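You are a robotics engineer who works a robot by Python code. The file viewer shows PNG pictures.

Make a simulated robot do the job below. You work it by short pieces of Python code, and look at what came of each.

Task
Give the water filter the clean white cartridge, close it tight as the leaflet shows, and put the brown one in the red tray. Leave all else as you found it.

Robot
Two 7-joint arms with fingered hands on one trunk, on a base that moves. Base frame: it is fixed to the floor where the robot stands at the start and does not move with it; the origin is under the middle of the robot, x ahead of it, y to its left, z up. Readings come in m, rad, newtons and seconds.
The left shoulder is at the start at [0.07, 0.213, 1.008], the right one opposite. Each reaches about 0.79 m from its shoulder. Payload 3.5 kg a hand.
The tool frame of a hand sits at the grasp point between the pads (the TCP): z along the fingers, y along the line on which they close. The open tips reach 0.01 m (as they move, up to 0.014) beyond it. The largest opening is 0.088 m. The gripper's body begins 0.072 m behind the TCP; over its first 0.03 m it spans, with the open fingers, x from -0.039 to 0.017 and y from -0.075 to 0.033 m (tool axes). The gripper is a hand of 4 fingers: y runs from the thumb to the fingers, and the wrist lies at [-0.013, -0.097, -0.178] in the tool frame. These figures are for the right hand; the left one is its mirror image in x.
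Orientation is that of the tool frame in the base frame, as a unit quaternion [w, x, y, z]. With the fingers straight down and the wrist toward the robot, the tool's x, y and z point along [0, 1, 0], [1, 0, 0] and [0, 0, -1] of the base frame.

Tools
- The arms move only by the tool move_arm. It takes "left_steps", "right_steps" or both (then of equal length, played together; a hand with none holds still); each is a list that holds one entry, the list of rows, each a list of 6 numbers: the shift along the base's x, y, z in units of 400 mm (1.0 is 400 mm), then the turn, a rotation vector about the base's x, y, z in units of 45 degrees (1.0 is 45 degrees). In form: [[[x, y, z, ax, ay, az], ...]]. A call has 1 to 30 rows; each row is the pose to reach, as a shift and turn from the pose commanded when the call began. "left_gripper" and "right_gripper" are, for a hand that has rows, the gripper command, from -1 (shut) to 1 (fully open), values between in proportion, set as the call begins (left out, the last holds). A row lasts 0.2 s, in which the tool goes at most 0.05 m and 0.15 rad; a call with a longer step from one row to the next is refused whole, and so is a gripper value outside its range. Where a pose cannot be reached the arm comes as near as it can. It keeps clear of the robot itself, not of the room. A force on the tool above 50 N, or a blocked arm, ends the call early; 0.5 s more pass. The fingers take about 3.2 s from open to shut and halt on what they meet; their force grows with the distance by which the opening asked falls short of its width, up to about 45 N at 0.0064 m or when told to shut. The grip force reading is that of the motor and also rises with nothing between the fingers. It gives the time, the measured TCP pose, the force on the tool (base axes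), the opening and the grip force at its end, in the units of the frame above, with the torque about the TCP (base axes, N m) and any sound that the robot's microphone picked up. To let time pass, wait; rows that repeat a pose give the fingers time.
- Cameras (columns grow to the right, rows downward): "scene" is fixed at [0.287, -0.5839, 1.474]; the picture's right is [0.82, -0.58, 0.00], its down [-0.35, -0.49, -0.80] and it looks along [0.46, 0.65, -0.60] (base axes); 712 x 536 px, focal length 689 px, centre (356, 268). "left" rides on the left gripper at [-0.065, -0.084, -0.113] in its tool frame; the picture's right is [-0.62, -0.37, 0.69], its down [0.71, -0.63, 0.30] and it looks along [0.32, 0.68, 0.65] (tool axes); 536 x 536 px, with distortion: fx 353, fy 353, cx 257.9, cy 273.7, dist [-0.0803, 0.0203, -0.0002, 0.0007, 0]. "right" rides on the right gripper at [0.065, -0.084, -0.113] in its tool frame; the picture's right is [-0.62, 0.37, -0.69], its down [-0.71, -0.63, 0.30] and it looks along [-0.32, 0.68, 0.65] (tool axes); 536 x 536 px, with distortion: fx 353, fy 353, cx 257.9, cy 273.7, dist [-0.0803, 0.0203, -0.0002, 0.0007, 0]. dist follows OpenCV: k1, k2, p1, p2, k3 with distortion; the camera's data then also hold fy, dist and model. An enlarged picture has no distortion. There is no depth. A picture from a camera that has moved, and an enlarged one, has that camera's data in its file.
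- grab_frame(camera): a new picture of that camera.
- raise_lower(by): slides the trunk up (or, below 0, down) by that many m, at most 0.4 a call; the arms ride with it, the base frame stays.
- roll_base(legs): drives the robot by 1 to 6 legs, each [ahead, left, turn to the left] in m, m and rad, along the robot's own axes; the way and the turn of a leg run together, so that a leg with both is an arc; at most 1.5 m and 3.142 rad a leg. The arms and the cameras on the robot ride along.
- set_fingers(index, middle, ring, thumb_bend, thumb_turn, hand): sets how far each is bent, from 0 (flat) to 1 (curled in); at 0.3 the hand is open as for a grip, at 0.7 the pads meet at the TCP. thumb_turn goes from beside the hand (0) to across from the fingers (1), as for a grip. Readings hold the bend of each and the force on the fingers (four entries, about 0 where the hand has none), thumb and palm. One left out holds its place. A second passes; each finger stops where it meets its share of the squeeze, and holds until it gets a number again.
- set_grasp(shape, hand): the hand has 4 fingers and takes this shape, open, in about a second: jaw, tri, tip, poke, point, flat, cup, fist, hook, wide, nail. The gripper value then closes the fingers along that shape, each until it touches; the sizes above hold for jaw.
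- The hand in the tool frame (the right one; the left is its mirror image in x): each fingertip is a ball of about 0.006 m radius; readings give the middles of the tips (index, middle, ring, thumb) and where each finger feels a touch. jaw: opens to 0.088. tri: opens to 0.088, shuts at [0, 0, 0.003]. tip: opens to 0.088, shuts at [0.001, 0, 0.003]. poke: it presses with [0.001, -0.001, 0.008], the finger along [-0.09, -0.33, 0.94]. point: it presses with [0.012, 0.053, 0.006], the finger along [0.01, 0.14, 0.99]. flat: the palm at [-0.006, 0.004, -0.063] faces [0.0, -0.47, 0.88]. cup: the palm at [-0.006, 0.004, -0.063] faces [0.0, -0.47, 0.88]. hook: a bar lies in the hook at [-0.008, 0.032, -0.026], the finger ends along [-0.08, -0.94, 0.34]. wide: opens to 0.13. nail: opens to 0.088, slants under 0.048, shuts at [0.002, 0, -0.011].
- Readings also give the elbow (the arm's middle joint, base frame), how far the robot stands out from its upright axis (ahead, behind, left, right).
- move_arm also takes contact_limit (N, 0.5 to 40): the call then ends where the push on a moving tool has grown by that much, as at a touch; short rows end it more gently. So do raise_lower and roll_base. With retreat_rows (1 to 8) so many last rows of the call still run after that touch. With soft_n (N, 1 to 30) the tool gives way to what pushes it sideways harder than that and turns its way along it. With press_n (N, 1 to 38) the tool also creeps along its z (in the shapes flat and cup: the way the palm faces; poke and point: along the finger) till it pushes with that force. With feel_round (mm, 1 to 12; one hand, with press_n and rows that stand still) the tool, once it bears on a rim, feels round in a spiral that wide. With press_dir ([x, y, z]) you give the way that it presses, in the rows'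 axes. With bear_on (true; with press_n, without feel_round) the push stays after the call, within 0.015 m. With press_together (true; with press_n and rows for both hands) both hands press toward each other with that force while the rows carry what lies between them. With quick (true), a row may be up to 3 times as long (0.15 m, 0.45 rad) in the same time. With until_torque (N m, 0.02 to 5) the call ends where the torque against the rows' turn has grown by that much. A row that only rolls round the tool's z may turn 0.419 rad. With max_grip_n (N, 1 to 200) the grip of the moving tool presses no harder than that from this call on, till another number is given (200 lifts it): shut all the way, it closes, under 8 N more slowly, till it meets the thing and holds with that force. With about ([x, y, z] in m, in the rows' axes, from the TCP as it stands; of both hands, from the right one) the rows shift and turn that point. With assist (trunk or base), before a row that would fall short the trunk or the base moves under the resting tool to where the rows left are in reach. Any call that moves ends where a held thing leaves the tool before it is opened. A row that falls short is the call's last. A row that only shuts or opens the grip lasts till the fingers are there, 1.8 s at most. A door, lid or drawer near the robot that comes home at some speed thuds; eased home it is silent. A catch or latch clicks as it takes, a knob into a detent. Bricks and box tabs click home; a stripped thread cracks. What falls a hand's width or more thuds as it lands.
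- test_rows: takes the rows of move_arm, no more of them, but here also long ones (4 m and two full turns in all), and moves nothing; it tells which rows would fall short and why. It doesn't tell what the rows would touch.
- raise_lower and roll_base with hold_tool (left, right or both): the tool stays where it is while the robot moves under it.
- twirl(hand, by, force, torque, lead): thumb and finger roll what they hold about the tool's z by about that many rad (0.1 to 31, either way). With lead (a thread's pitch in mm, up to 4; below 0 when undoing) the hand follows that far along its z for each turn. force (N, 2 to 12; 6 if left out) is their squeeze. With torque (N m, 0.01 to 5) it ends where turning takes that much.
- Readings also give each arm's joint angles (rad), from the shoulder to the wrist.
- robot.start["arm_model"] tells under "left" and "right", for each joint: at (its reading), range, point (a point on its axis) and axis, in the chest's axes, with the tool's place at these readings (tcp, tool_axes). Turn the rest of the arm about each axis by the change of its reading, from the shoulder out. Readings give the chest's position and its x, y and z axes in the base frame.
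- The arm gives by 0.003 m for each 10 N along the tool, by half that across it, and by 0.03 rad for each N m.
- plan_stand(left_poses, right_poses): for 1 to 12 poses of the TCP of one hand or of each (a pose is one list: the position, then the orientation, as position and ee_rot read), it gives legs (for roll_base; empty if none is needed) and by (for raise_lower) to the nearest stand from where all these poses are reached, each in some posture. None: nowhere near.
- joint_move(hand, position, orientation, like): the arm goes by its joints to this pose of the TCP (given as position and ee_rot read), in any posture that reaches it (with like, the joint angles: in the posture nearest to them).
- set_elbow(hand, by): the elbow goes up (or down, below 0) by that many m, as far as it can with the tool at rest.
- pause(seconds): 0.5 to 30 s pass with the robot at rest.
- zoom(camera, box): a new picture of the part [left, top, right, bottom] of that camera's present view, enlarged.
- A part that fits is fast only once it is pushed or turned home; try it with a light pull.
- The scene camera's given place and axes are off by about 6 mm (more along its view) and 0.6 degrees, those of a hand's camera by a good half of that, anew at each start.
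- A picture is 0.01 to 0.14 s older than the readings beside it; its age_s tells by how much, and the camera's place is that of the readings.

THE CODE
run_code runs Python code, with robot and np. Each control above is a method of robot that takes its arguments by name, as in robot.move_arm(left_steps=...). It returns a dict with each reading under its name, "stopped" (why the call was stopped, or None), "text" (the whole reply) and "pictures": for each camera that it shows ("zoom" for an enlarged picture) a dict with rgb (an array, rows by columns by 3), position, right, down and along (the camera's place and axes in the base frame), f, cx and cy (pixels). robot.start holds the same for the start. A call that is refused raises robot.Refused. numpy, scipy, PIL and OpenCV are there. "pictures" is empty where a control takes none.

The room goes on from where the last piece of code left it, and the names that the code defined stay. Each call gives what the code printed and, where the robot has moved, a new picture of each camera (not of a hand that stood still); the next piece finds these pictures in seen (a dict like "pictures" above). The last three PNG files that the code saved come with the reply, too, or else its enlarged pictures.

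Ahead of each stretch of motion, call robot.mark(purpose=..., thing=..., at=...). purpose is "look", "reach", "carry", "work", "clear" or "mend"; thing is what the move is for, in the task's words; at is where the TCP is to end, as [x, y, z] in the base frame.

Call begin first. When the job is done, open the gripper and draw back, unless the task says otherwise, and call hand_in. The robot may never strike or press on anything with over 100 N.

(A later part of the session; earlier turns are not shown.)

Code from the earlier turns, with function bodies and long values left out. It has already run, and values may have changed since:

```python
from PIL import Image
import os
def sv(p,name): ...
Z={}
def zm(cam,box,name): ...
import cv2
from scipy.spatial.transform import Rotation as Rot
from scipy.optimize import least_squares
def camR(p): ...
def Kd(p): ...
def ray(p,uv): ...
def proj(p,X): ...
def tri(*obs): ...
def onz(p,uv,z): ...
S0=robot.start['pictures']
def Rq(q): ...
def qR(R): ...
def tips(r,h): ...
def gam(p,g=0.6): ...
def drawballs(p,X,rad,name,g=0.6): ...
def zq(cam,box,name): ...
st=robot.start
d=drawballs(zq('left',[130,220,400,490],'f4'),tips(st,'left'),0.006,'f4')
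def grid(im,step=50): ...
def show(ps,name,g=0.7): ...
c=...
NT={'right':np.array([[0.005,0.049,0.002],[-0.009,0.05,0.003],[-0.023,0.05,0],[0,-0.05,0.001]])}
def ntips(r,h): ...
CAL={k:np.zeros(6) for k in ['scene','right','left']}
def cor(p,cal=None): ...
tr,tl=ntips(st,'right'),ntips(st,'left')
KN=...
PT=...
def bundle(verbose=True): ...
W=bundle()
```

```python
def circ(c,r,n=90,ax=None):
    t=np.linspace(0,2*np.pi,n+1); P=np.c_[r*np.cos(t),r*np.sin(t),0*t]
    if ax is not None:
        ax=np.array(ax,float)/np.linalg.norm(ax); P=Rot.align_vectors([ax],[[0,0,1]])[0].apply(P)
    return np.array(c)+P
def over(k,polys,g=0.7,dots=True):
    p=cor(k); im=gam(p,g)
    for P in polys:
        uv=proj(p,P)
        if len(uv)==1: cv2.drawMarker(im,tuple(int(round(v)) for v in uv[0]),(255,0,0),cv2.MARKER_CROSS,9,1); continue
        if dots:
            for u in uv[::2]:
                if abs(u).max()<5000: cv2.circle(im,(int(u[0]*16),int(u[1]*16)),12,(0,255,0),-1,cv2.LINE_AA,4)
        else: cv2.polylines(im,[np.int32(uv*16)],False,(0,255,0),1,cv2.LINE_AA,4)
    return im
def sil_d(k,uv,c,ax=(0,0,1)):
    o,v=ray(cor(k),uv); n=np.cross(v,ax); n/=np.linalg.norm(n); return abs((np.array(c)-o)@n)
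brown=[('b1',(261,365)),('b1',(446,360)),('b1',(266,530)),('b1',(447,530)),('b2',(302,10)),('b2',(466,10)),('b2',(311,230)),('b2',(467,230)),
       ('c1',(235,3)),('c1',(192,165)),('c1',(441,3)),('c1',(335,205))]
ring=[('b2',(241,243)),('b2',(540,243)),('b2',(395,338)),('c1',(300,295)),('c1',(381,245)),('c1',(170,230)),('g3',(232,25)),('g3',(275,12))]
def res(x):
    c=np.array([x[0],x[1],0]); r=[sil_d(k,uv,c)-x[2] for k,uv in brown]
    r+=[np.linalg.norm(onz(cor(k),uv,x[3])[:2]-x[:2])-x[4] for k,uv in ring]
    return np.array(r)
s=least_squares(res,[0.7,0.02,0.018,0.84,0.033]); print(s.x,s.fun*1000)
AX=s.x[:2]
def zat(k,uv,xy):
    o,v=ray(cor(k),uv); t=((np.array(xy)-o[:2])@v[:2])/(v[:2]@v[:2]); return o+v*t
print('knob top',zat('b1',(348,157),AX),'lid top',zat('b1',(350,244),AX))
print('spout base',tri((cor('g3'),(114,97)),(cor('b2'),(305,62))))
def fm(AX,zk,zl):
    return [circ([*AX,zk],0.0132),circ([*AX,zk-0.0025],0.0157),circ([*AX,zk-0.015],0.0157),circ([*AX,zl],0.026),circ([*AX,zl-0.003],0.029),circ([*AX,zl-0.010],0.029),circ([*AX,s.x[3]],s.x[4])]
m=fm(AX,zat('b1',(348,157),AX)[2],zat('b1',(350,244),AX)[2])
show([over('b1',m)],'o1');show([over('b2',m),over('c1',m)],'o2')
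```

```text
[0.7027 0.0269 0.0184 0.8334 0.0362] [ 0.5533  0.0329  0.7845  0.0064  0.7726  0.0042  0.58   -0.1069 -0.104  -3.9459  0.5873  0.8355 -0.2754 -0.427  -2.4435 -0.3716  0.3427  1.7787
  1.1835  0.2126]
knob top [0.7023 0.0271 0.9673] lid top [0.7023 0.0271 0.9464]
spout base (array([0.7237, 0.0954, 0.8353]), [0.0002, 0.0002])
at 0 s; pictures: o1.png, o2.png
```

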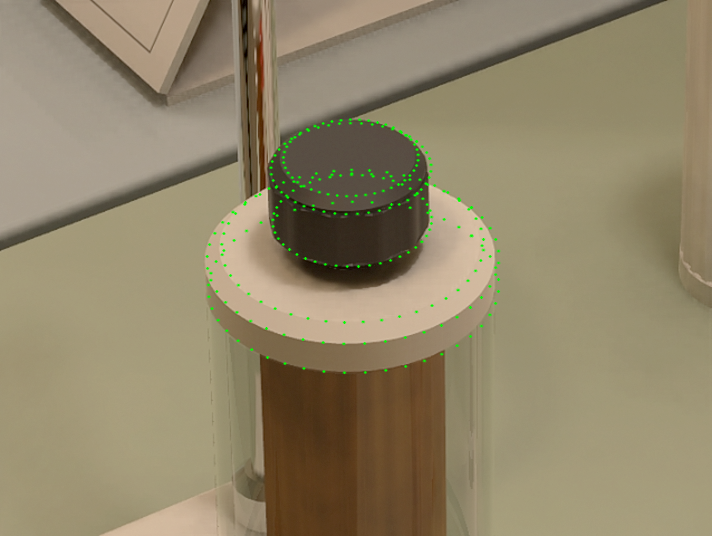

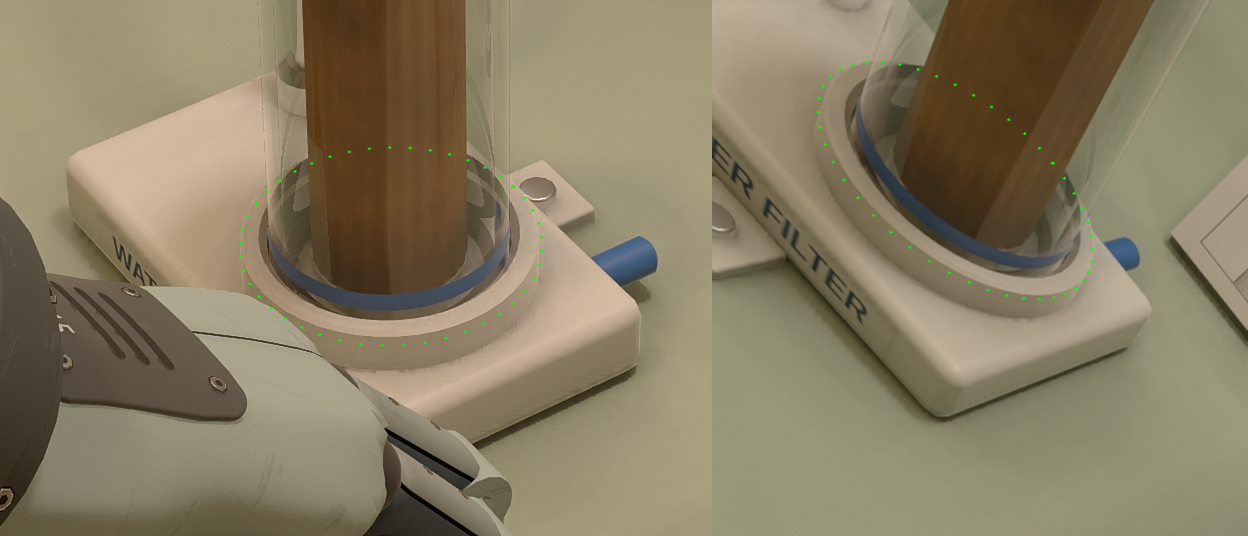

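```python
def onx(p,uv,x):
    o,v=ray(p,uv); return o+v*(x-o[0])/v[0]
for uv in [(322,400),(318,300),(305,190),(280,110),(258,85),(257,130),(259,187)]: print('spout',onx(cor('e2'),uv,0.7237))
sc=cor('scene0');R0=cor('right0');L0=cor('left0')
for a,b in zip([(346,387),(435,342),(489,389),(394,446)],[(107,213),(202,139),(262,217),(197,294)]): print('tray',tri((sc,a),(R0,b)))
P=np.array([W[k] for k in ['lf_corner','lf_cross','lf_arrow','lf_hole','lf_top23']]); c=P.mean(0); n=np.linalg.svd(P-c)[2][2]
for uv in [(492,121),(401,305),(631,508)]:
    o,v=ray(sc,uv); print('leaflet',o+v*((c-o)@n)/(v@n))
for n_,p,uv in [('green near-left corner',L0,(397,220)),('green edge',L0,(536,68)),('grey near-right corner',L0,(479,310)),('green near-right corner',R0,(295,470)),('other table',R0,(283,470)),('other table',R0,(262,535))]: print(n_,onz(p,uv,0.801))
print('white bottom',onz(cor('c3'),(325,455),0.801),onz(cor('c2'),(136,108),0.801))
R_DOWN=Rot.from_matrix(np.array([[0,1,0],[1,0,0],[0,0,-1.]]).T)
def Ry(yaw,pitch=0): return Rot.from_euler('z',yaw,degrees=True)*Rot.from_euler('y',-pitch,degrees=True)*R_DOWN
def pose(p,R): return [float(v) for v in p]+qR(R)
for yaw in [0,20,35]:
    r=robot.plan_stand(right_poses=[pose([.7025,.027,.93],Ry(yaw)),pose([.7025,.027,1.10],Ry(yaw)),pose([.891,.1275,.895],Ry(yaw)),pose([.69,-.15,.9],Ry(yaw)),pose([.66,-.31,.91],Ry(yaw))])
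    print(yaw,r['text'])
for yaw in [0,-20,-35]:
    r=robot.plan_stand(left_poses=[pose([.7025,.027,.93],Ry(yaw)),pose([.7025,.027,1.10],Ry(yaw)),pose([.891,.1275,.895],Ry(yaw))],right_poses=[pose([.7025,.027,1.10],Ry(10)),pose([.69,-.15,.9],Ry(10))])
    print('L',yaw,r['text'])
```

```text
spout [0.7237 0.0936 0.9452]
spout [0.7237 0.0937 0.9698]
spout [0.7237 0.0972 0.9944]
spout [0.7237 0.1055 1.0092]
spout [0.7237 0.1136 1.0113]
spout [0.7237 0.1148 1.0002]
spout [0.7237 0.115  0.9866]
tray (array([ 0.6179, -0.1003,  0.8305]), [0.0078, 0.0078])
tray (array([ 0.7686, -0.1017,  0.8342]), [0.0003, 0.0003])
tray (array([ 0.7603, -0.2114,  0.84  ]), [0.003, 0.003])
tray (array([ 0.6167, -0.2052,  0.8331]), [0.0008, 0.0008])
leaflet [0.9475 0.0098 1.0654]
leaflet [0.7973 0.0066 0.8112]
leaflet [ 0.7897 -0.4084  0.8087]
green near-left corner [0.5737 0.2495 0.801 ]
green edge [0.5779 0.081  0.801 ]
grey near-right corner [0.4613 0.2608 0.801 ]
green near-right corner [ 0.5671 -0.425   0.801 ]
other table [ 0.5581 -0.4076  0.801 ]
other table [ 0.4944 -0.4085  0.801 ]
white bottom [0.8898 0.1252 0.801 ] [0.9014 0.1227 0.801 ]
0 legs: [[0.225, 0.15, 0.0], [0.0, 0.0, 0.262]]
by: 0.0
20 legs: [[0.225, 0.15, 0.0], [0.0, 0.0, 0.262]]
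by: 0.0
35 legs: [[0.225, 0.15, 0.0], [0.0, 0.0, 0.262]]
by: 0.0
L 0 legs: [[0.3, 0.0, 0.0]]
by: 0.0
L -20 legs: [[0.3, 0.0, 0.0]]
by: 0.0
L -35 legs: [[0.3, 0.0, 0.0]]
by: 0.0
at 0 s; pictures: scene
```

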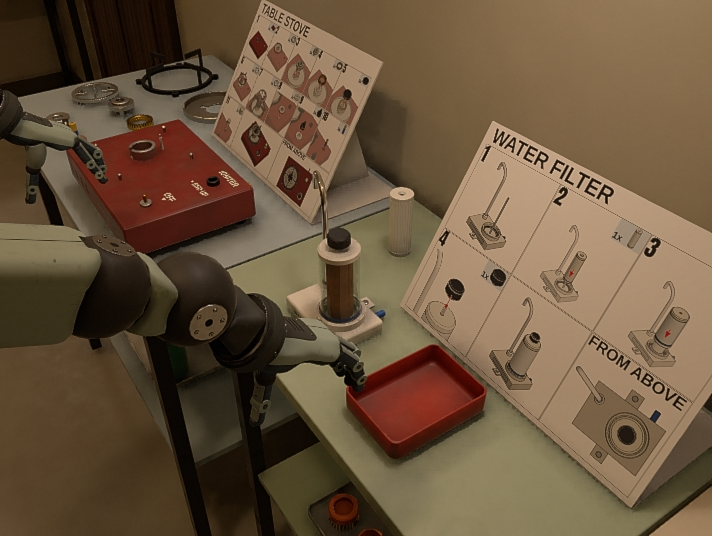

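```python
AM=robot.start['arm_model']
def fk(h,q):
    m=AM[h]; R=np.eye(3); t=np.zeros(3); pts=[]
    for i in range(7):
        p=np.array(m['point'][i]); pts.append(R@p+t)
        Ri=cv2.Rodrigues(np.array(m['axis'][i])*(q[i]-m['at'][i]))[0]
        t=R@(p-Ri@p)+t; R=R@Ri
    return R@np.array(m['tcp'])+t, R@np.array(m['tool_axes']).T, np.array(pts)
def ik(h,p,R,base,q0=None,w=0.002):
    Rb=Rot.from_euler('z',base[2],degrees=True); pc=Rb.inv().apply(np.array(p)-[base[0],base[1],1.008+base[3]]); Rc=(Rb.inv()*R).as_matrix()
    rg=np.array(AM[h]['range']); mid=rg.mean(1); hw=(rg[:,1]-rg[:,0])/2
    def res(q):
        a,b,_=fk(h,q); return np.r_[a-pc,0.2*Rot.from_matrix(b@Rc.T).as_rotvec(),w*((q-mid)/hw)**3]
    q0=np.clip(AM[h]['at'] if q0 is None else q0,rg[:,0]+1e-3,rg[:,1]-1e-3)
    s=least_squares(res,q0,bounds=(rg[:,0],rg[:,1]),max_nfev=60); pts=Rb.apply(fk(h,s.x)[2])+[base[0],base[1],1.008+base[3]]
    return s.x,np.linalg.norm(s.fun[:6]),np.min(np.minimum(s.x-rg[:,0],rg[:,1]-s.x)),pts
for base in [(0.17,0,25,0.0),(0.17,0,25,0.15),(0.2,-0.02,20,0.15)]:
    print(base)
    for h,n,p,y in [('left','knob',[.7025,.027,.958],-15),('left','park',[.58,.22,1.06],-15),('right','lid',[.7025,.027,.93],25),('right','up',[.7025,.027,1.09],25),('right','white',[.891,.1275,.895],25),('right','whiteup',[.891,.1275,1.06],25),('right','tray',[.69,-.155,.9],10),('right','hous',[.66,-.30,.91],0)]:
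        q,e,mg,pts=ik(h,p,Ry(y),base); print('  ',h,n,q.round(2),round(e,4),round(mg,2),'elbow',pts[3].round(2))
```

```text
(0.17, 0, 25, 0.0)
   left knob [ 2.27 -0.29  1.25  1.1   0.89 -0.35 -0.61] 0.0 0.11 elbow [0.38 0.21 1.18]
   left park [ 2.97 -0.4  -0.24  1.64 -1.05 -0.5   0.18] 0.006 0.0 elbow [0.26 0.15 1.27]
   right lid [ 2.55  0.7   0.89  2.05  1.05 -0.03 -0.31] 0.0 0.41 elbow [ 0.53 -0.26  1.2 ]
   right up [ 2.83  0.51  0.85  1.65  1.14 -0.5  -0.51] 0.0 0.14 elbow [ 0.46 -0.24  1.26]
   right white [ 2.06  0.17  0.67  0.85  0.71 -0.42 -0.62] 0.0 0.57 elbow [ 0.58 -0.08  1.13]
   right whiteup [ 2.16 -0.02 -0.01  0.38 -0.02 -1.13  0.04] 0.0001 0.35 elbow [ 0.56 -0.05  1.15]
   right tray [ 2.75 -0.2  -0.86  2.33 -0.65  0.   -0.16] 0.0 0.19 elbow [ 0.42 -0.08  1.27]
   right hous [ 2.57 -0.   -1.46  2.27 -1.03 -0.06 -0.39] 0.0 0.24 elbow [ 0.48 -0.12  1.26]
(0.17, 0, 25, 0.15)
   left knob [ 1.84 -0.25  1.33  1.21  0.92  0.12 -0.74] 0.0 0.15 elbow [0.43 0.24 1.23]
   left park [ 2.39  0.46  1.04  2.01  0.71 -0.1  -0.62] 0.0001 0.5 elbow [0.28 0.4  1.35]
   right lid [ 2.31  0.58  0.57  2.12  0.68  0.36 -0.25] 0.0 0.39 elbow [ 0.57 -0.21  1.31]
   right up [ 2.57  0.7   0.9   2.03  1.06 -0.06 -0.31] 0.0 0.4 elbow [ 0.53 -0.26  1.35]
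   right white [ 1.75  0.23  0.8   0.85  0.61 -0.13 -0.69] 0.0 0.63 elbow [ 0.6  -0.08  1.19]
   right whiteup [ 2.08  0.16  0.65  0.83  0.71 -0.47 -0.62] 0.0 0.56 elbow [ 0.58 -0.08  1.28]
   right tray [ 2.4   0.14 -0.6   2.32 -0.47  0.51 -0.28] 0.0 0.2 elbow [ 0.54 -0.13  1.36]
   right hous [ 2.34  0.36 -1.12  2.29 -0.92  0.41 -0.59] 0.0 0.23 elbow [ 0.56 -0.2   1.33]
(0.2, -0.02, 20, 0.15)
   left knob [ 1.95 -0.04  1.23  1.56  0.88  0.17 -0.53] 0.0 0.36 elbow [0.46 0.26 1.26]
   left park [ 2.6   0.62  0.83  2.21  0.63 -0.09 -0.59] 0.0 0.31 elbow [0.28 0.4  1.37]
   right lid [ 2.17  0.47  0.83  2.1   0.84  0.39 -0.16] 0.0 0.41 elbow [ 0.6  -0.23  1.3 ]
   right up [ 2.53  0.53  0.99  2.03  1.02 -0.07 -0.2 ] 0.0 0.44 elbow [ 0.54 -0.26  1.37]
   right white [ 1.71  0.08  0.93  0.79  0.71 -0.08 -0.73] 0.0 0.48 elbow [ 0.61 -0.1   1.18]
   right whiteup [ 2.06  0.    0.71  0.79  0.74 -0.46 -0.58] 0.0 0.4 elbow [ 0.58 -0.09  1.28]
   right tray [ 2.5   0.3  -0.2   2.38 -0.01  0.56 -0.2 ] 0.0 0.13 elbow [ 0.55 -0.22  1.37]
   right hous [ 2.35  0.24 -0.99  2.4  -0.87  0.48 -0.6 ] 0.0 0.11 elbow [ 0.57 -0.21  1.35]
at 0 s; pictures: none, as the robot has not moved
```

```python
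for base in [(0.18,0,20,0.15)]:
    print(base)
    for h,n,p,y in [('left','lid',[.7025,.027,.932],-10),('left','lid',[.7025,.027,.932],-25),('left','up',[.7025,.027,1.085],-10),('left','up',[.7025,.027,1.085],-25),('left','park',[.54,.28,1.09],-20),('right','knob',[.7025,.027,.958],20),('right','knobdown',[.615,-.05,.815],20),('right','knobdown',[.70,-.06,.815],20),('right','knobdown',[.68,-.29,.815],10),('right','up',[.7025,.027,1.07],20),('right','white',[.891,.1275,.895],20),('right','whiteup',[.85,.08,1.06],20),('right','tray',[.69,-.155,.9],20)]:
        q,e,mg,pts=ik(h,p,Ry(y),base); print('  ',h,n,y,q.round(2),round(e,4),round(mg,2),'elbow',pts[3].round(2))
```

```text
(0.18, 0, 20, 0.15)
   left lid -10 [ 1.84 -0.16  1.27  1.38  0.95  0.23 -0.53] 0.0 0.25 elbow [0.46 0.25 1.23]
   left lid -25 [ 1.8  -0.07  1.29  1.4   0.82  0.15 -0.86] 0.0 0.33 elbow [0.46 0.28 1.22]
   left up -10 [ 2.26 -0.17  1.24  1.32  0.94 -0.2  -0.43] 0.0 0.23 elbow [0.41 0.23 1.33]
   left up -25 [ 2.2  -0.09  1.27  1.33  0.85 -0.25 -0.71] 0.0 0.31 elbow [0.41 0.25 1.32]
   left park -20 [ 2.97 -0.11 -0.22  2.18 -0.65 -0.27 -0.51] 0.0001 0.0 elbow [0.25 0.22 1.44]
   right knob 20 [ 2.26  0.51  0.8   2.08  0.88  0.3  -0.13] 0.0 0.43 elbow [ 0.56 -0.22  1.31]
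   right knobdown 20 [ 1.99  0.53  0.44  2.34  0.53  0.9  -0.17] 0.0 0.17 elbow [ 0.6  -0.22  1.24]
   right knobdown 20 [ 2.04  0.61  0.37  2.08  0.33  0.63 -0.46] 0.0 0.44 elbow [ 0.59 -0.25  1.25]
   right knobdown 10 [ 2.12  0.55 -0.71  2.06 -0.77  0.5  -0.73] 0.0 0.46 elbow [ 0.58 -0.26  1.27]
   right up 20 [ 2.51  0.54  0.91  2.02  1.01 -0.02 -0.17] 0.0 0.46 elbow [ 0.52 -0.24  1.36]
   right white 20 [ 1.71  0.06  0.83  0.71  0.68 -0.15 -0.64] 0.0 0.46 elbow [ 0.59 -0.07  1.18]
   right whiteup 20 [ 2.21  0.25  0.78  1.22  0.81 -0.25 -0.51] 0.0 0.65 elbow [ 0.57 -0.14  1.32]
   right tray 20 [ 2.41  0.17 -0.51  2.27 -0.52  0.43 -0.51] 0.0 0.24 elbow [ 0.54 -0.17  1.36]
at 0 s; pictures: none, as the robot has not moved
```

```python
LAST=dict(st)
def rep(r,hs=('right',),full=False):
    LAST.update({k:v for k,v in r.items() if k not in('pictures','text')})
    if full: print(r['text']); return r
    print('t',r.get('time'),'stopped:',r['stopped'],{k:v for k,v in r.items() if k not in st})
    for h in hs:
        R=Rq(r[h+'_ee_rot'])
        print(' ',h,'p',r[h+'_position'],'rot',np.degrees((R*R_DOWN.inv()).as_rotvec()).round(2),'F',r[h+'_wrist_force'],'T',r[h+'_wrist_torque'],'open',r[h+'_opening'],'grip',r[h+'_gripper_force'],'ff',r[h+'_finger forces'])
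        print('   tips',np.array(r[h+'_fingertips']).tolist())
    return r
robot.mark(purpose='reach',thing='knob of the water filter',at=[0.72,0.0,1.12])
r=rep(robot.raise_lower(by=0.15),('right','left'))
th=np.radians(20)
r=rep(robot.roll_base(legs=[[0.178,-0.025,float(th)]]),full=True)
```

```text
t 2.4 stopped: None {}
  right p [0.5119, -0.1888, 1.1232] rot [0.   0.16 0.  ] F [0.2, 0.4, 0.3] T [-0.03, 0.01, 0.0] open 0.0878 grip 0.1 ff [0.0, 0.0, 0.0, 0.0, 0.0, 0.1]
   tips [[0.0061, 0.0497, 0.0018], [-0.0092, 0.0499, 0.0025], [-0.0224, 0.0498, 0.0001], [0.0001, -0.0494, 0.0016]]
  left p [0.4456, 0.3263, 1.1318] rot [0.   0.16 0.  ] F [-1.1, 0.0, -0.1] T [-0.03, 0.02, -0.01] open 0.0876 grip 0.1 ff [0.0, 0.0, 0.0, 0.1, 0.0, 0.1]
   tips [[-0.0047, 0.0488, 0.002], [0.0096, 0.0503, 0.003], [0.0232, 0.0499, -0.0004], [0.0006, -0.0501, 0.0012]]
time: 4.8
left_position: [0.4829, 0.4683, 1.1321]
left_ee_rot: [0.0, 0.571, 0.821, 0.0]
left_wrist_force: [0.2, 0.3, -0.1]
left_wrist_torque: [0.0, -0.02, 0.01]
left_opening: 0.0876
left_gripper_force: 0.1
left_shape: jaw
left_bend: [0.3, 0.3, 0.3, 0.3, 0.97]
left_finger forces: [0.0, 0.0, 0.0, 0.1, 0.0, 0.0]
left_fingertips: [[-0.0047, 0.0488, 0.002], [0.0096, 0.0503, 0.003], [0.0232, 0.0499, -0.0004], [0.0006, -0.0501, 0.0012]]
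left_joint angles: [2.944, -0.173, -0.745, 2.1, -0.675, -0.333, -0.201]
left_elbow: [0.2551, 0.2304, 1.4422]
right_position: [0.7263, 0.0087, 1.1238]
right_ee_rot: [-0.001, 0.57, 0.821, 0.0]
right_wrist_force: [0.3, -0.3, -0.7]
right_wrist_torque: [0.01, 0.02, -0.02]
right_opening: 0.0878
right_gripper_force: 0.1
right_shape: jaw
right_bend: [0.3, 0.3, 0.3, 0.3, 0.97]
right_finger forces: [0.0, 0.1, 0.1, 0.0, 0.1, 0.1]
right_fingertips: [[0.0061, 0.0497, 0.0018], [-0.0092, 0.0499, 0.0025], [-0.0224, 0.0498, 0.0001], [0.0001, -0.0494, 0.0016]]
right_joint angles: [2.96, 0.003, 0.047, 1.983, 0.038, -0.332, 0.017]
right_elbow: [0.3985, -0.1402, 1.4425]
trunk travel left (down, up): [-0.721, 0.119]
robot x, y, heading: [0.184, 0.0093, 0.358]
stands out: [0.575, 0.265, 0.381, 0.266]
chest position: [0.1844, 0.0085, 1.1567]
chest axes: [[0.9368, 0.35, -0.0022], [-0.35, 0.9368, -0.0002], [0.002, 0.001, 1.0]]
at 5 s; pictures: scene, right, left
```

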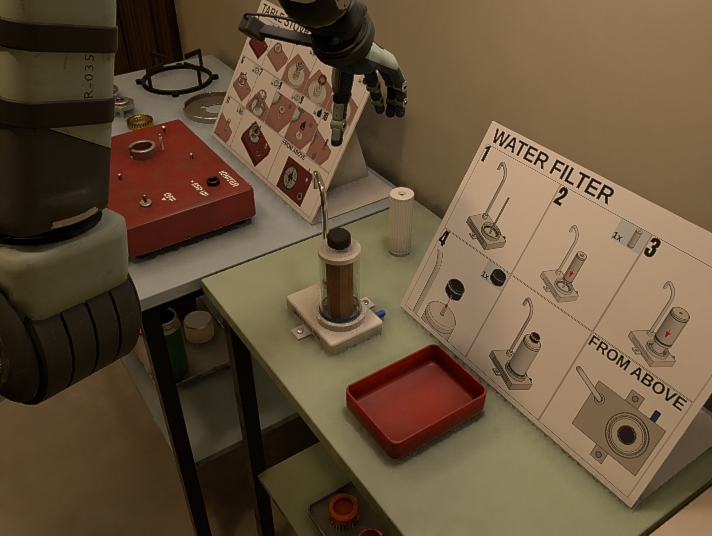

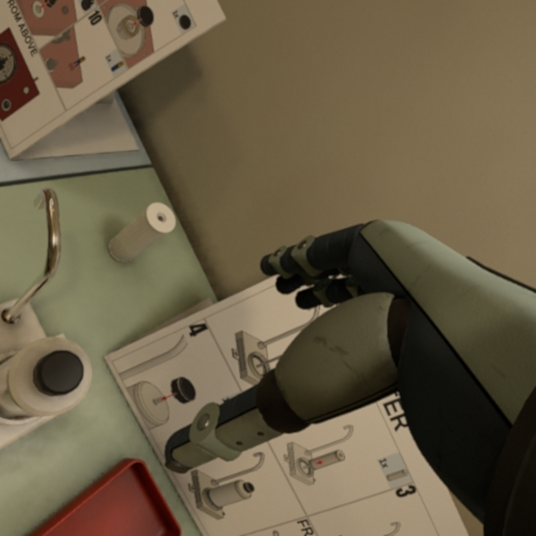

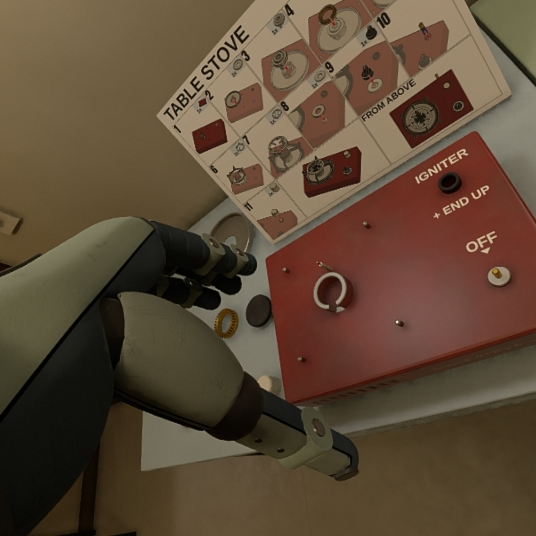

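```python
r=rep(robot.set_grasp(shape='tip',hand='right'))
st1=dict(LAST)
zq('right',[0,300,140,440],'h1');zq('right',[90,170,210,290],'h2');zq('right',[90,310,260,480],'h3');zq('right',[0,20,170,190],'h4');zq('left',[380,40,536,196],'h5')
zq('scene',[310,70,430,160],'h6');zq('scene',[280,275,390,360],'h7')
m=fm(AX,0.9673,0.9464)
show([over('h1',m),over('h2',[circ(W['wtop'],0.019),circ(W['wtop']-[0,0,.11],0.019)])],'o1')
show([over('h3',[[W[k]] for k in ['lf_corner','lf_cross','lf_arrow']]),over('h4',[[W[k]] for k in ['st_corner','st_burn','st_butt','tcorner']]),over('h5',[[W[k]] for k in ['st_corner','st_burn','st_butt']])],'o2')
show([over('h6',[[t] for t in tips(st1,'right')]),over('h7',[[W['fscrew']]])],'o3')
```

```text
t 5.7 stopped: None {}
  right p [0.7266, 0.0088, 1.1237] rot [ 0.08  0.08 20.46] F [0.8, 0.7, -0.4] T [-0.01, 0.0, 0.0] open 0.0831 grip 0.0 ff [0.0, 0.0, 0.0, 0.1, 0.1, 0.0]
   tips [[0.0004, 0.0486, 0.0023], [-0.0074, -0.0032, -0.0366], [-0.0211, -0.0057, -0.0443], [0.0001, -0.0494, 0.0016]]
at 6 s; pictures: scene, right, o1.png, o2.png, o3.png
```

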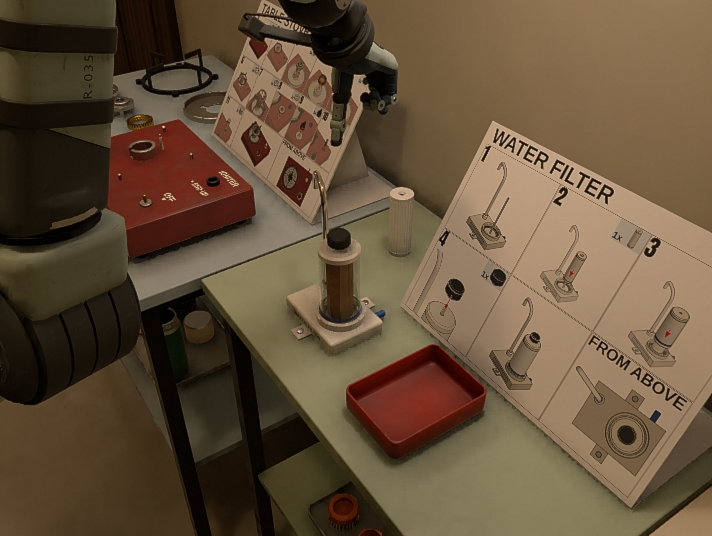

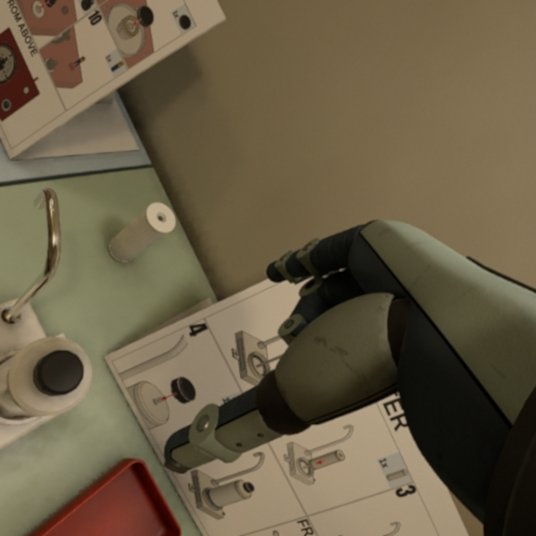

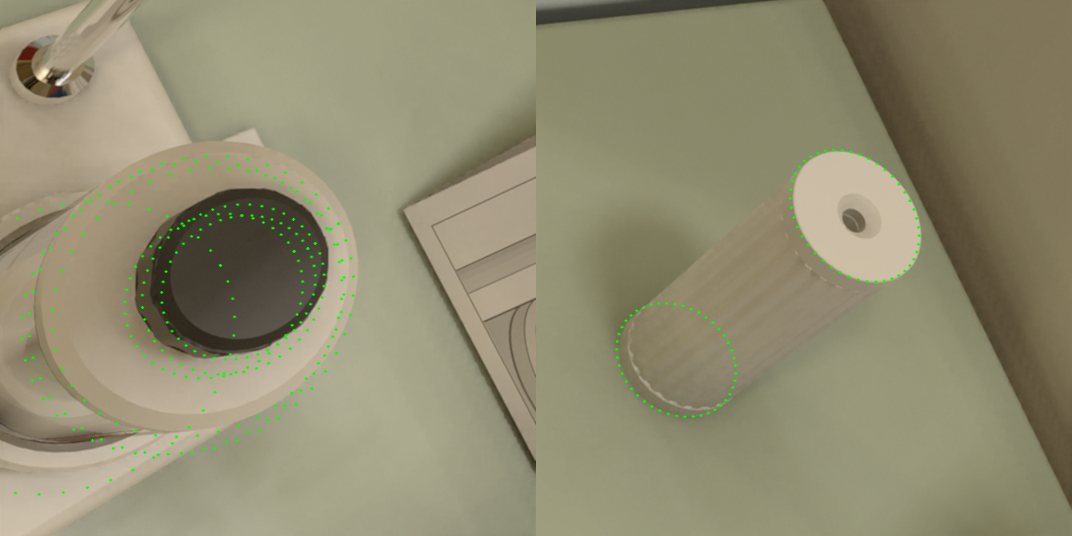

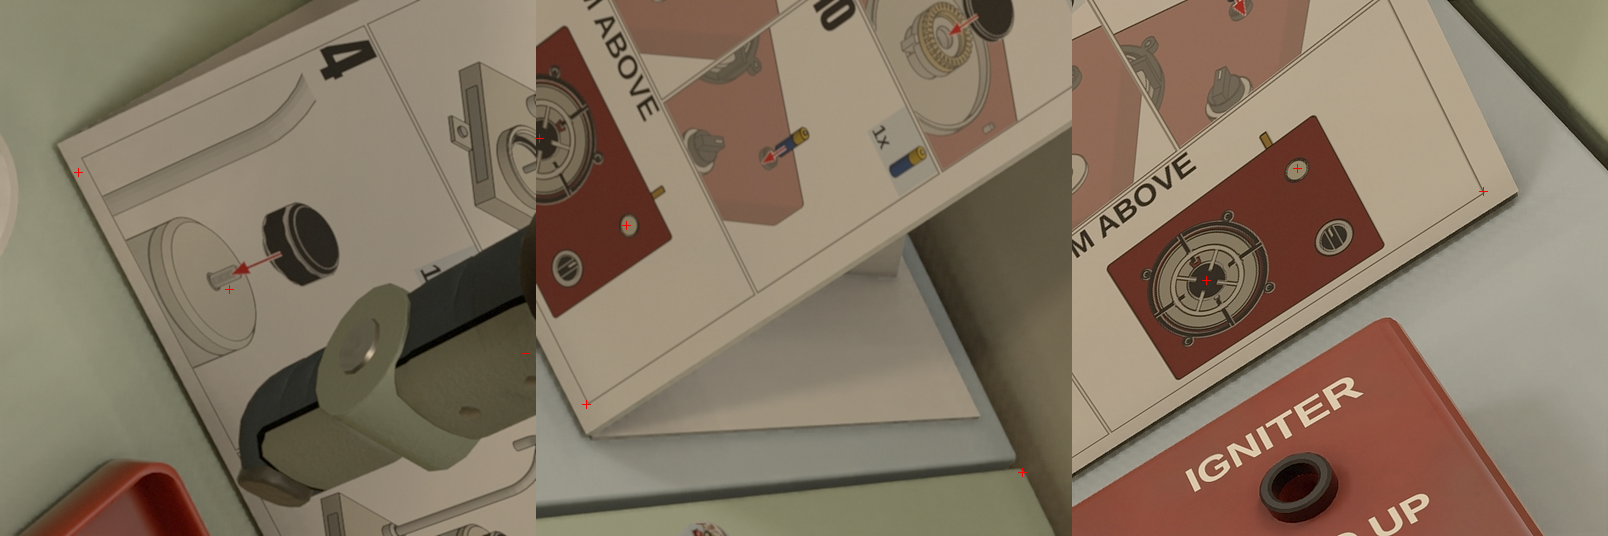

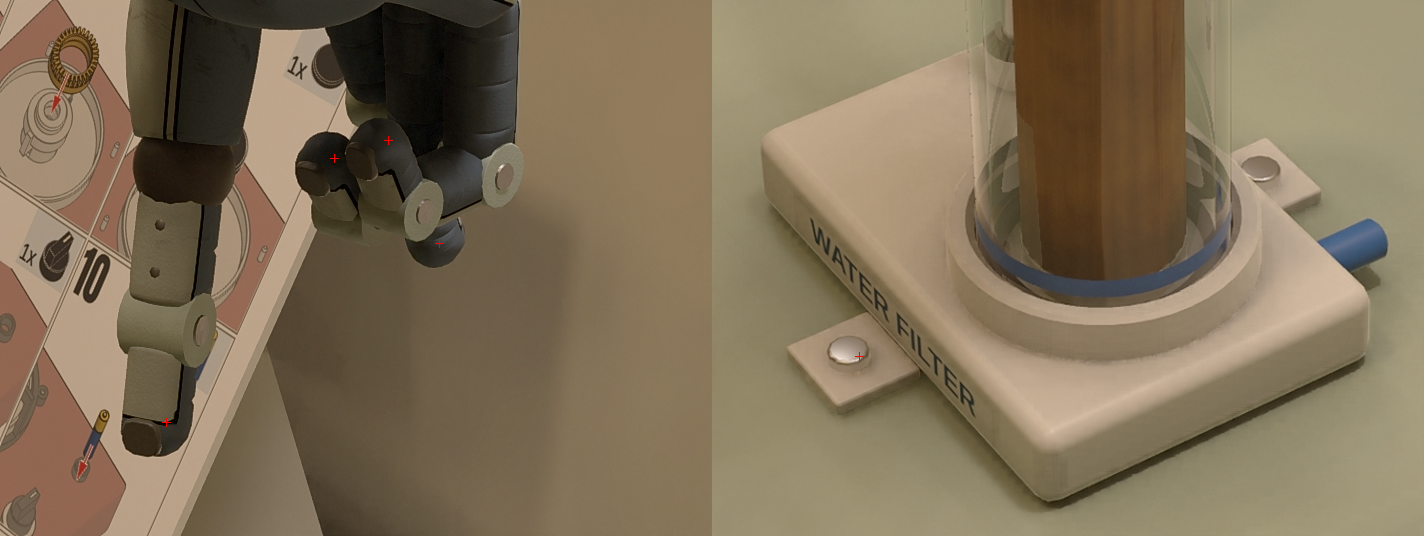

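```python
def add(n,k,uv): PT.setdefault(n,[]).append((k,uv))
add('knob','h1',(246,268));add('knob','b1',(348,157))
add('lf_corner','h1',(432,227));add('wtop','h2',(322,216));add('lf_corner','h3',(82,158));add('lf_arrow','h3',(232,274))
add('st_corner','h4',(51,403));add('st_butt','h4',(93,225));add('tcorner','h4',(486,471))
add('st_corner','h5',(412,192));add('st_burn','h5',(135,281));add('st_butt','h5',(225,169));add('fscrew','h7',(136,349))
t1=tips(st1,'right')
KN+=[('h6',(435,240),t1[0],5),('h6',(325,160),t1[1],6),('h6',(381,148),t1[2],6),('h6',(160,422),t1[3],8)]
W=bundle()
print([np.round(proj(cor(k),P)[0]-uv,0).tolist() for k,uv,P,s_ in KN])
AX=W['knob'][:2]; zk=W['knob'][2]
m=fm(AX,zk,zk-0.021)
show([over('h1',m),over('b1',m)],'o1');show([over('b2',m),over('c1',m)],'o2')
print('spout top',tri((cor(dict(seen['right'],cam='right')),(48,195)),(cor('e2'),(258,85))))
```

```text
cost 13.737216726432528 128
{'scene': array([ 0.0083, -0.0015, -0.0113,  0.0052, -0.0018, -0.0062]), 'right': array([-0.0007, -0.0028, -0.0028,  0.0001,  0.0005,  0.0018]), 'left': array([-0.0005, -0.0017,  0.0023, -0.0008, -0.0018, -0.0011])}
lf_corner [0.8026 0.0019 0.8114] [0.0011 0.0009 0.0012] [[1.2, -0.1], [-0.8, -0.9], [-0.2, -0.0], [-0.3, 0.8]]
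lf_cross [ 0.865  -0.1331  0.9257] [0.0016 0.001  0.0013] [[-0.0, -0.3], [-0.1, 0.3]]
lf_arrow [ 0.819  -0.0648  0.8412] [0.0012 0.0009 0.0012] [[1.3, -0.6], [-1.4, -0.8], [-0.6, 1.2]]
lf_hole [ 0.8986 -0.341   0.9894] [0.0019 0.001  0.0013] [[-0.0, 0.5], [0.1, -0.3]]
lf_top23 [ 0.9294 -0.2678  1.0389] [0.0017 0.0009 0.0012] [[-0.0, -0.3], [-0.1, 0.3]]
st_corner [0.8118 0.2839 0.8131] [0.0012 0.0011 0.0013] [[-1.5, 0.0], [-0.2, -0.3], [1.4, 1.4], [-0.7, 0.1]]
st_burn [0.8317 0.3779 0.8434] [0.0014 0.0012 0.0014] [[-0.0, -0.6], [1.0, 0.3], [-0.2, -0.2]]
st_butt [0.8385 0.3314 0.8584] [0.0012 0.0011 0.0013] [[-0.1, -0.1], [-0.1, 0.0], [-0.0, 0.5], [-0.2, -0.0]]
fscrew [0.6472 0.0496 0.8071] [0.0009 0.0008 0.0011] [[0.7, -0.1], [-0.2, -2.1], [1.0, 1.6]]
tcorner [1.0128 0.2368 0.8004] [0.0019 0.0015 0.0018] [[-0.2, 0.1], [-0.4, 0.2], [0.8, 0.2]]
wtop [0.8905 0.1269 0.9121] [0.0012 0.0009 0.0012] [[0.9, 0.0], [-0.8, 0.6], [1.0, -0.5]]
pipe [0.7656 0.0055 0.8119] [0.0015 0.0012 0.0016] [[0.0, -0.4], [-0.2, 0.5]]
knob [0.7037 0.0289 0.9654] [0.0007 0.0006 0.0008] [[0.7, -0.1], [-0.8, 0.3]]
[[-2.0, 2.0], [-2.0, -2.0], [-3.0, -2.0], [-5.0, -7.0], [1.0, -2.0], [1.0, -5.0], [-1.0, 1.0], [-1.0, -0.0], [-3.0, 1.0], [9.0, -9.0], [-1.0, -0.0], [-0.0, -0.0], [1.0, 1.0], [-9.0, -6.0], [2.0, 4.0], [6.0, -0.0], [4.0, -5.0], [3.0, 2.0]]
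spout top (array([0.7437, 0.1464, 0.9892]), [0.0004, 0.0004])
at 6 s; pictures: o1.png, o2.png
```

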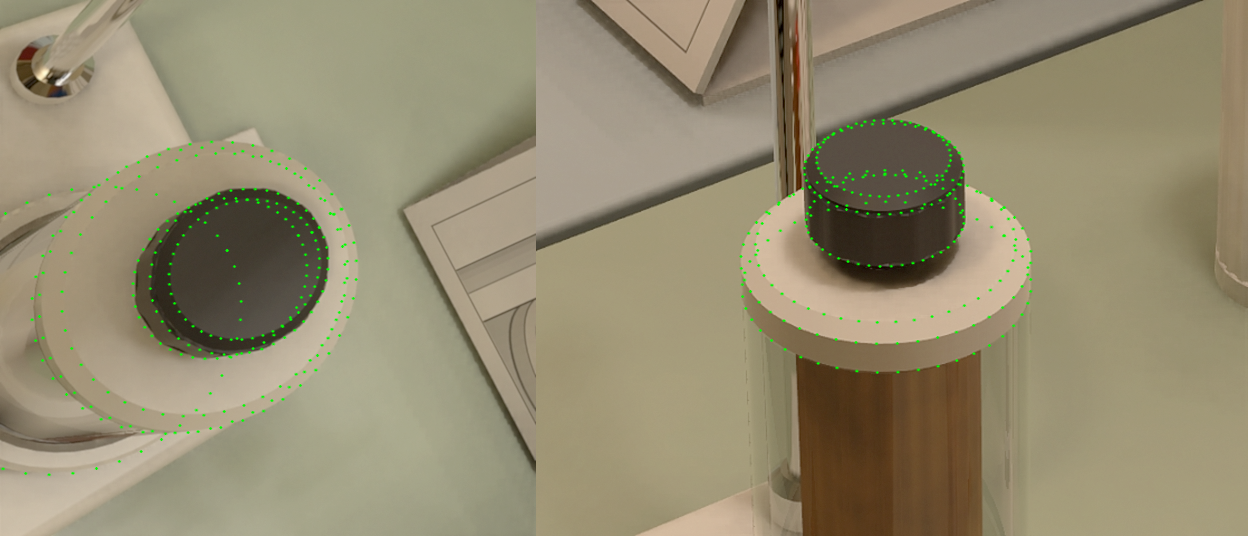

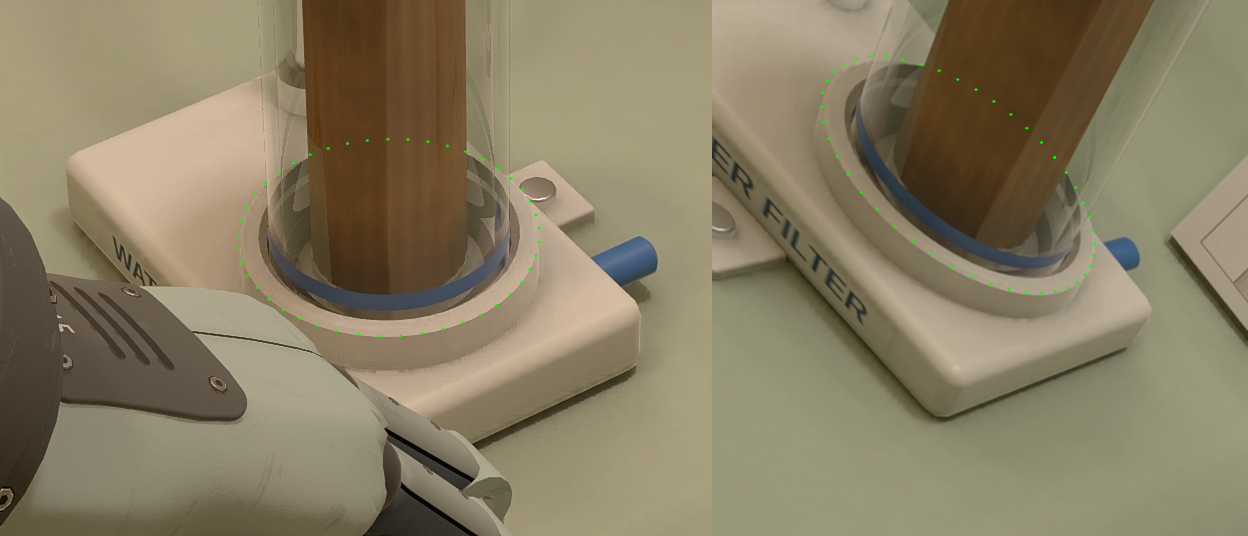

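```python
from scipy.spatial.transform import Slerp
def cur(h): return np.array(LAST[h+'_position'],float),Rq(LAST[h+'_ee_rot'])
def smooth_poly(P,rad):
    P=[np.array(p,float) for p in P]; out=[P[0]]
    for i in range(1,len(P)-1):
        a,b,c=P[i-1],P[i],P[i+1]; la,lc=np.linalg.norm(a-b),np.linalg.norm(c-b); rr=rad[i-1] if np.ndim(rad) else rad
        d1=min(rr,la*(1 if i==1 else .5)); d2=min(rr,lc*(1 if i==len(P)-2 else .5))
        s0=b+(a-b)/la*d1; s1=b+(c-b)/lc*d2
        for t in np.linspace(0,1,15): out.append((1-t)**2*s0+2*t*(1-t)*b+t*t*s1)
    out.append(P[-1]); return np.array(out)
def prof(n,ease=0.25):
    t=(np.arange(n)+.5)/n; v=np.minimum(1,np.minimum(t,1-t)/ease) if ease else np.ones(n); v=np.maximum(v,0.12); return np.cumsum(v)/v.sum()
def mkrows(h,wps,R1=None,step=0.035,rad=0.04,n=None,ease=0.25,p0=None,hold=0):
    pc,Rc=cur(h); p0=pc if p0 is None else np.array(p0)
    Q=smooth_poly([p0]+list(wps),rad); sl=np.r_[0,np.cumsum(np.linalg.norm(np.diff(Q,axis=0),axis=1))]
    rv=np.zeros(3) if R1 is None else (R1*Rc.inv()).as_rotvec()
    if n is None:
        n=1
        while n<30-hold and (np.diff(np.r_[0,prof(n,ease)]).max()*sl[-1]>step or np.diff(np.r_[0,prof(n,ease)]).max()*np.linalg.norm(rv)>0.12): n+=1
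    rows=[]
    for u in prof(n,ease):
        p=np.array([np.interp(u*sl[-1],sl,Q[:,k]) for k in range(3)]); rows.append([float(v) for v in np.r_[(p-p0)/0.4,u*rv/(np.pi/4)]])
    return rows+[rows[-1]]*hold
def G(o): return float(np.clip(2*o/0.088-1,-1,1))
def go(h,wps,R1=None,g=None,step=0.035,rad=0.04,n=None,ease=0.25,hold=0,p0=None,test=True,**kw):
    rows=mkrows(h,wps,R1,step,rad,n,ease,p0,hold); a={h+'_steps':[rows]}
    if g is not None: a[h+'_gripper']=g
    return rep(robot.move_arm(**a,**kw),(h,))
def tst(h,wps,R1=None,**k): print(robot.test_rows(**{h+'_steps':[mkrows(h,wps,R1,**k)]})['text'])
RK=Ry(20); PK=np.array([AX[0],AX[1],0.961])
tst('right',[PK+[0,0,.06],PK],RK)
robot.mark(purpose='reach',thing='knob of the water filter',at=PK.tolist())
r=go('right',[PK+[0,0,.06],PK],RK,g=G(0.05),step=0.028)
zq('scene',[290,190,390,290],'i1');zq('right',[130,230,350,450],'i2')
T=[[t] for t in tips(LAST,'right')[[0,3]]]
show([over('i1',m[:4]+T),over('i2',m[:4]+T)],'o1')
```

```text
every row is in reach
right fingertips at the last pose, as now bent (base frame): [[0.749, 0.046, 0.959], [0.703, 0.021, 0.997], [0.705, 0.008, 1.005], [0.656, 0.012, 0.96]]
t 8.4 stopped: None {"right joints allow a turn about the tool's z of": [0.524, -3.84]}
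  right p [0.7031, 0.0276, 0.962] rot [-0.16  0.16 19.95] F [-0.1, 0.1, -0.9] T [0.02, -0.01, -0.01] open 0.0471 grip 0.2 ff [0.0, 0.0, 0.0, 0.1, 0.1, 0.0]
   tips [[0.0004, 0.0308, 0.0028], [-0.0061, -0.0028, -0.0384], [-0.0208, -0.0059, -0.0461], [-0.0001, -0.031, 0.0027]]
at 8 s; pictures: scene, right, o1.png
```

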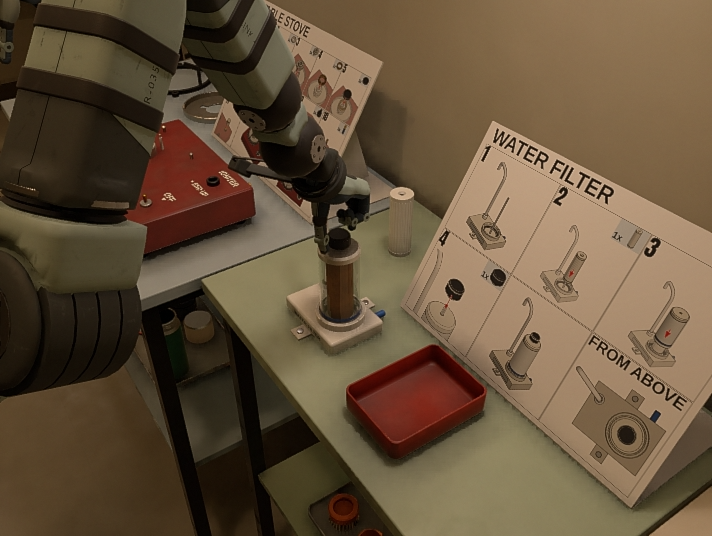

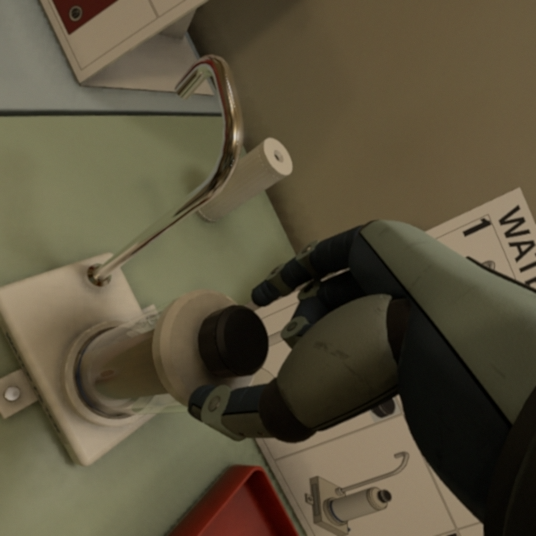

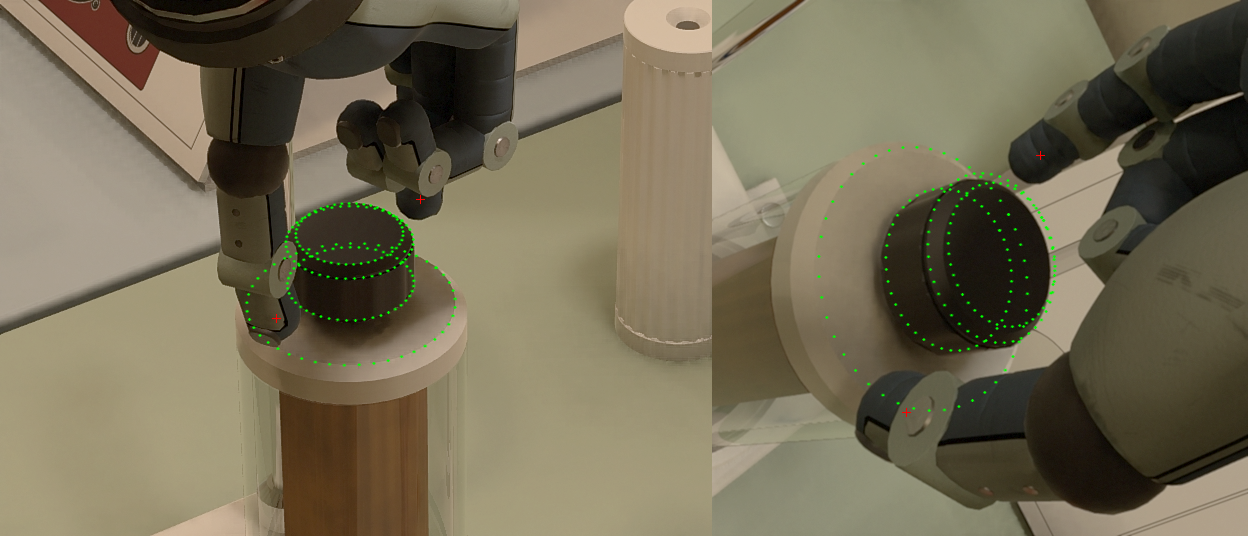

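```python
r=go('right',[[0.7037,0.0291,0.9602]],RK,g=G(0.037),n=2,ease=0)
robot.mark(purpose='work',thing='knob of the water filter',at=[0.7037,0.0291,0.968])
r=rep(robot.twirl(hand='right',by=-6.28,force=10,lead=-1.25),full=True)
zq('scene',[300,210,380,290],'j1');zq('right',[160,260,320,420],'j2')
T=[[t] for t in tips(LAST,'right')[[0,3]]]
show([over('j1',m[:4]+T),over('j2',m[:4]+T)],'o1')
```

```text
t 9.3 stopped: None {'right_touch': [[0.0006, 0.0149, 0.0028], None, None, [-0.0009, -0.016, 0.0019]], "right joints allow a turn about the tool's z of": [0.524, -3.84]}
  right p [0.7031, 0.0312, 0.9601] rot [ 0.24 -0.08 19.95] F [-0.8, 0.1, 1.0] T [-0.01, 0.01, 0.0] open 0.0323 grip 0.0 ff [1.8, 0.1, 0.0, 0.0, 2.5, 0.0]
   tips [[-0.0009, 0.0204, 0.0029], [-0.008, -0.0032, -0.0401], [-0.0197, -0.006, -0.047], [0.0003, -0.021, 0.002]]
time: 32.2
left_position: [0.4833, 0.4684, 1.132]
left_ee_rot: [0.0, 0.571, 0.821, 0.0]
left_wrist_force: [0.8, -0.1, 0.0]
left_mean force: [0.24, 0.13, -0.26]
left_wrist_torque: [0.01, -0.01, -0.01]
left_opening: 0.0876
left_gripper_force: 0.1
left_shape: jaw
left_bend: [0.3, 0.3, 0.3, 0.3, 0.97]
left_finger forces: [0.0, 0.0, 0.1, 0.1, 0.0, 0.1]
left_fingertips: [[-0.0047, 0.0488, 0.002], [0.0096, 0.0503, 0.003], [0.0232, 0.0499, -0.0004], [0.0006, -0.0501, 0.0012]]
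left_joint angles: [2.943, -0.173, -0.745, 2.105, -0.675, -0.328, -0.204]
left_elbow: [0.258, 0.2324, 1.4415]
right_position: [0.7032, 0.0295, 0.9613]
right_ee_rot: [0.004, 0.82, -0.573, -0.004]
right_wrist_force: [0.1, 0.0, -1.0]
right_mean force: [-0.05, 0.08, 0.13]
right_wrist_torque: [0.02, 0.0, 0.0]
right_opening: 0.0375
right_gripper_force: 0.1
right_shape: tip
right_bend: [0.52, 0.93, 0.95, 0.53, 1.0]
right_finger forces: [0.0, 0.1, 0.0, 0.0, 0.0, 0.1]
right_fingertips: [[0.0002, 0.0249, 0.0038], [-0.0068, -0.0035, -0.0402], [-0.0197, -0.006, -0.047], [-0.0001, -0.0255, 0.0036]]
right_joint angles: [1.93, 0.093, 0.201, 0.929, -1.045, -1.777, -1.979]
right_elbow: [0.5957, -0.0879, 1.2367]
trunk travel left (down, up): [-0.722, 0.118]
robot x, y, heading: [0.184, 0.0092, 0.358]
stands out: [0.653, 0.265, 0.381, 0.29]
chest position: [0.1853, 0.0093, 1.1587]
chest axes: [[0.9368, 0.35, -0.0032], [-0.35, 0.9368, -0.0002], [0.003, 0.0014, 1.0]]
fingers rolled: -6.283
strokes: 3
at 32 s; pictures: scene, right, o1.png
```

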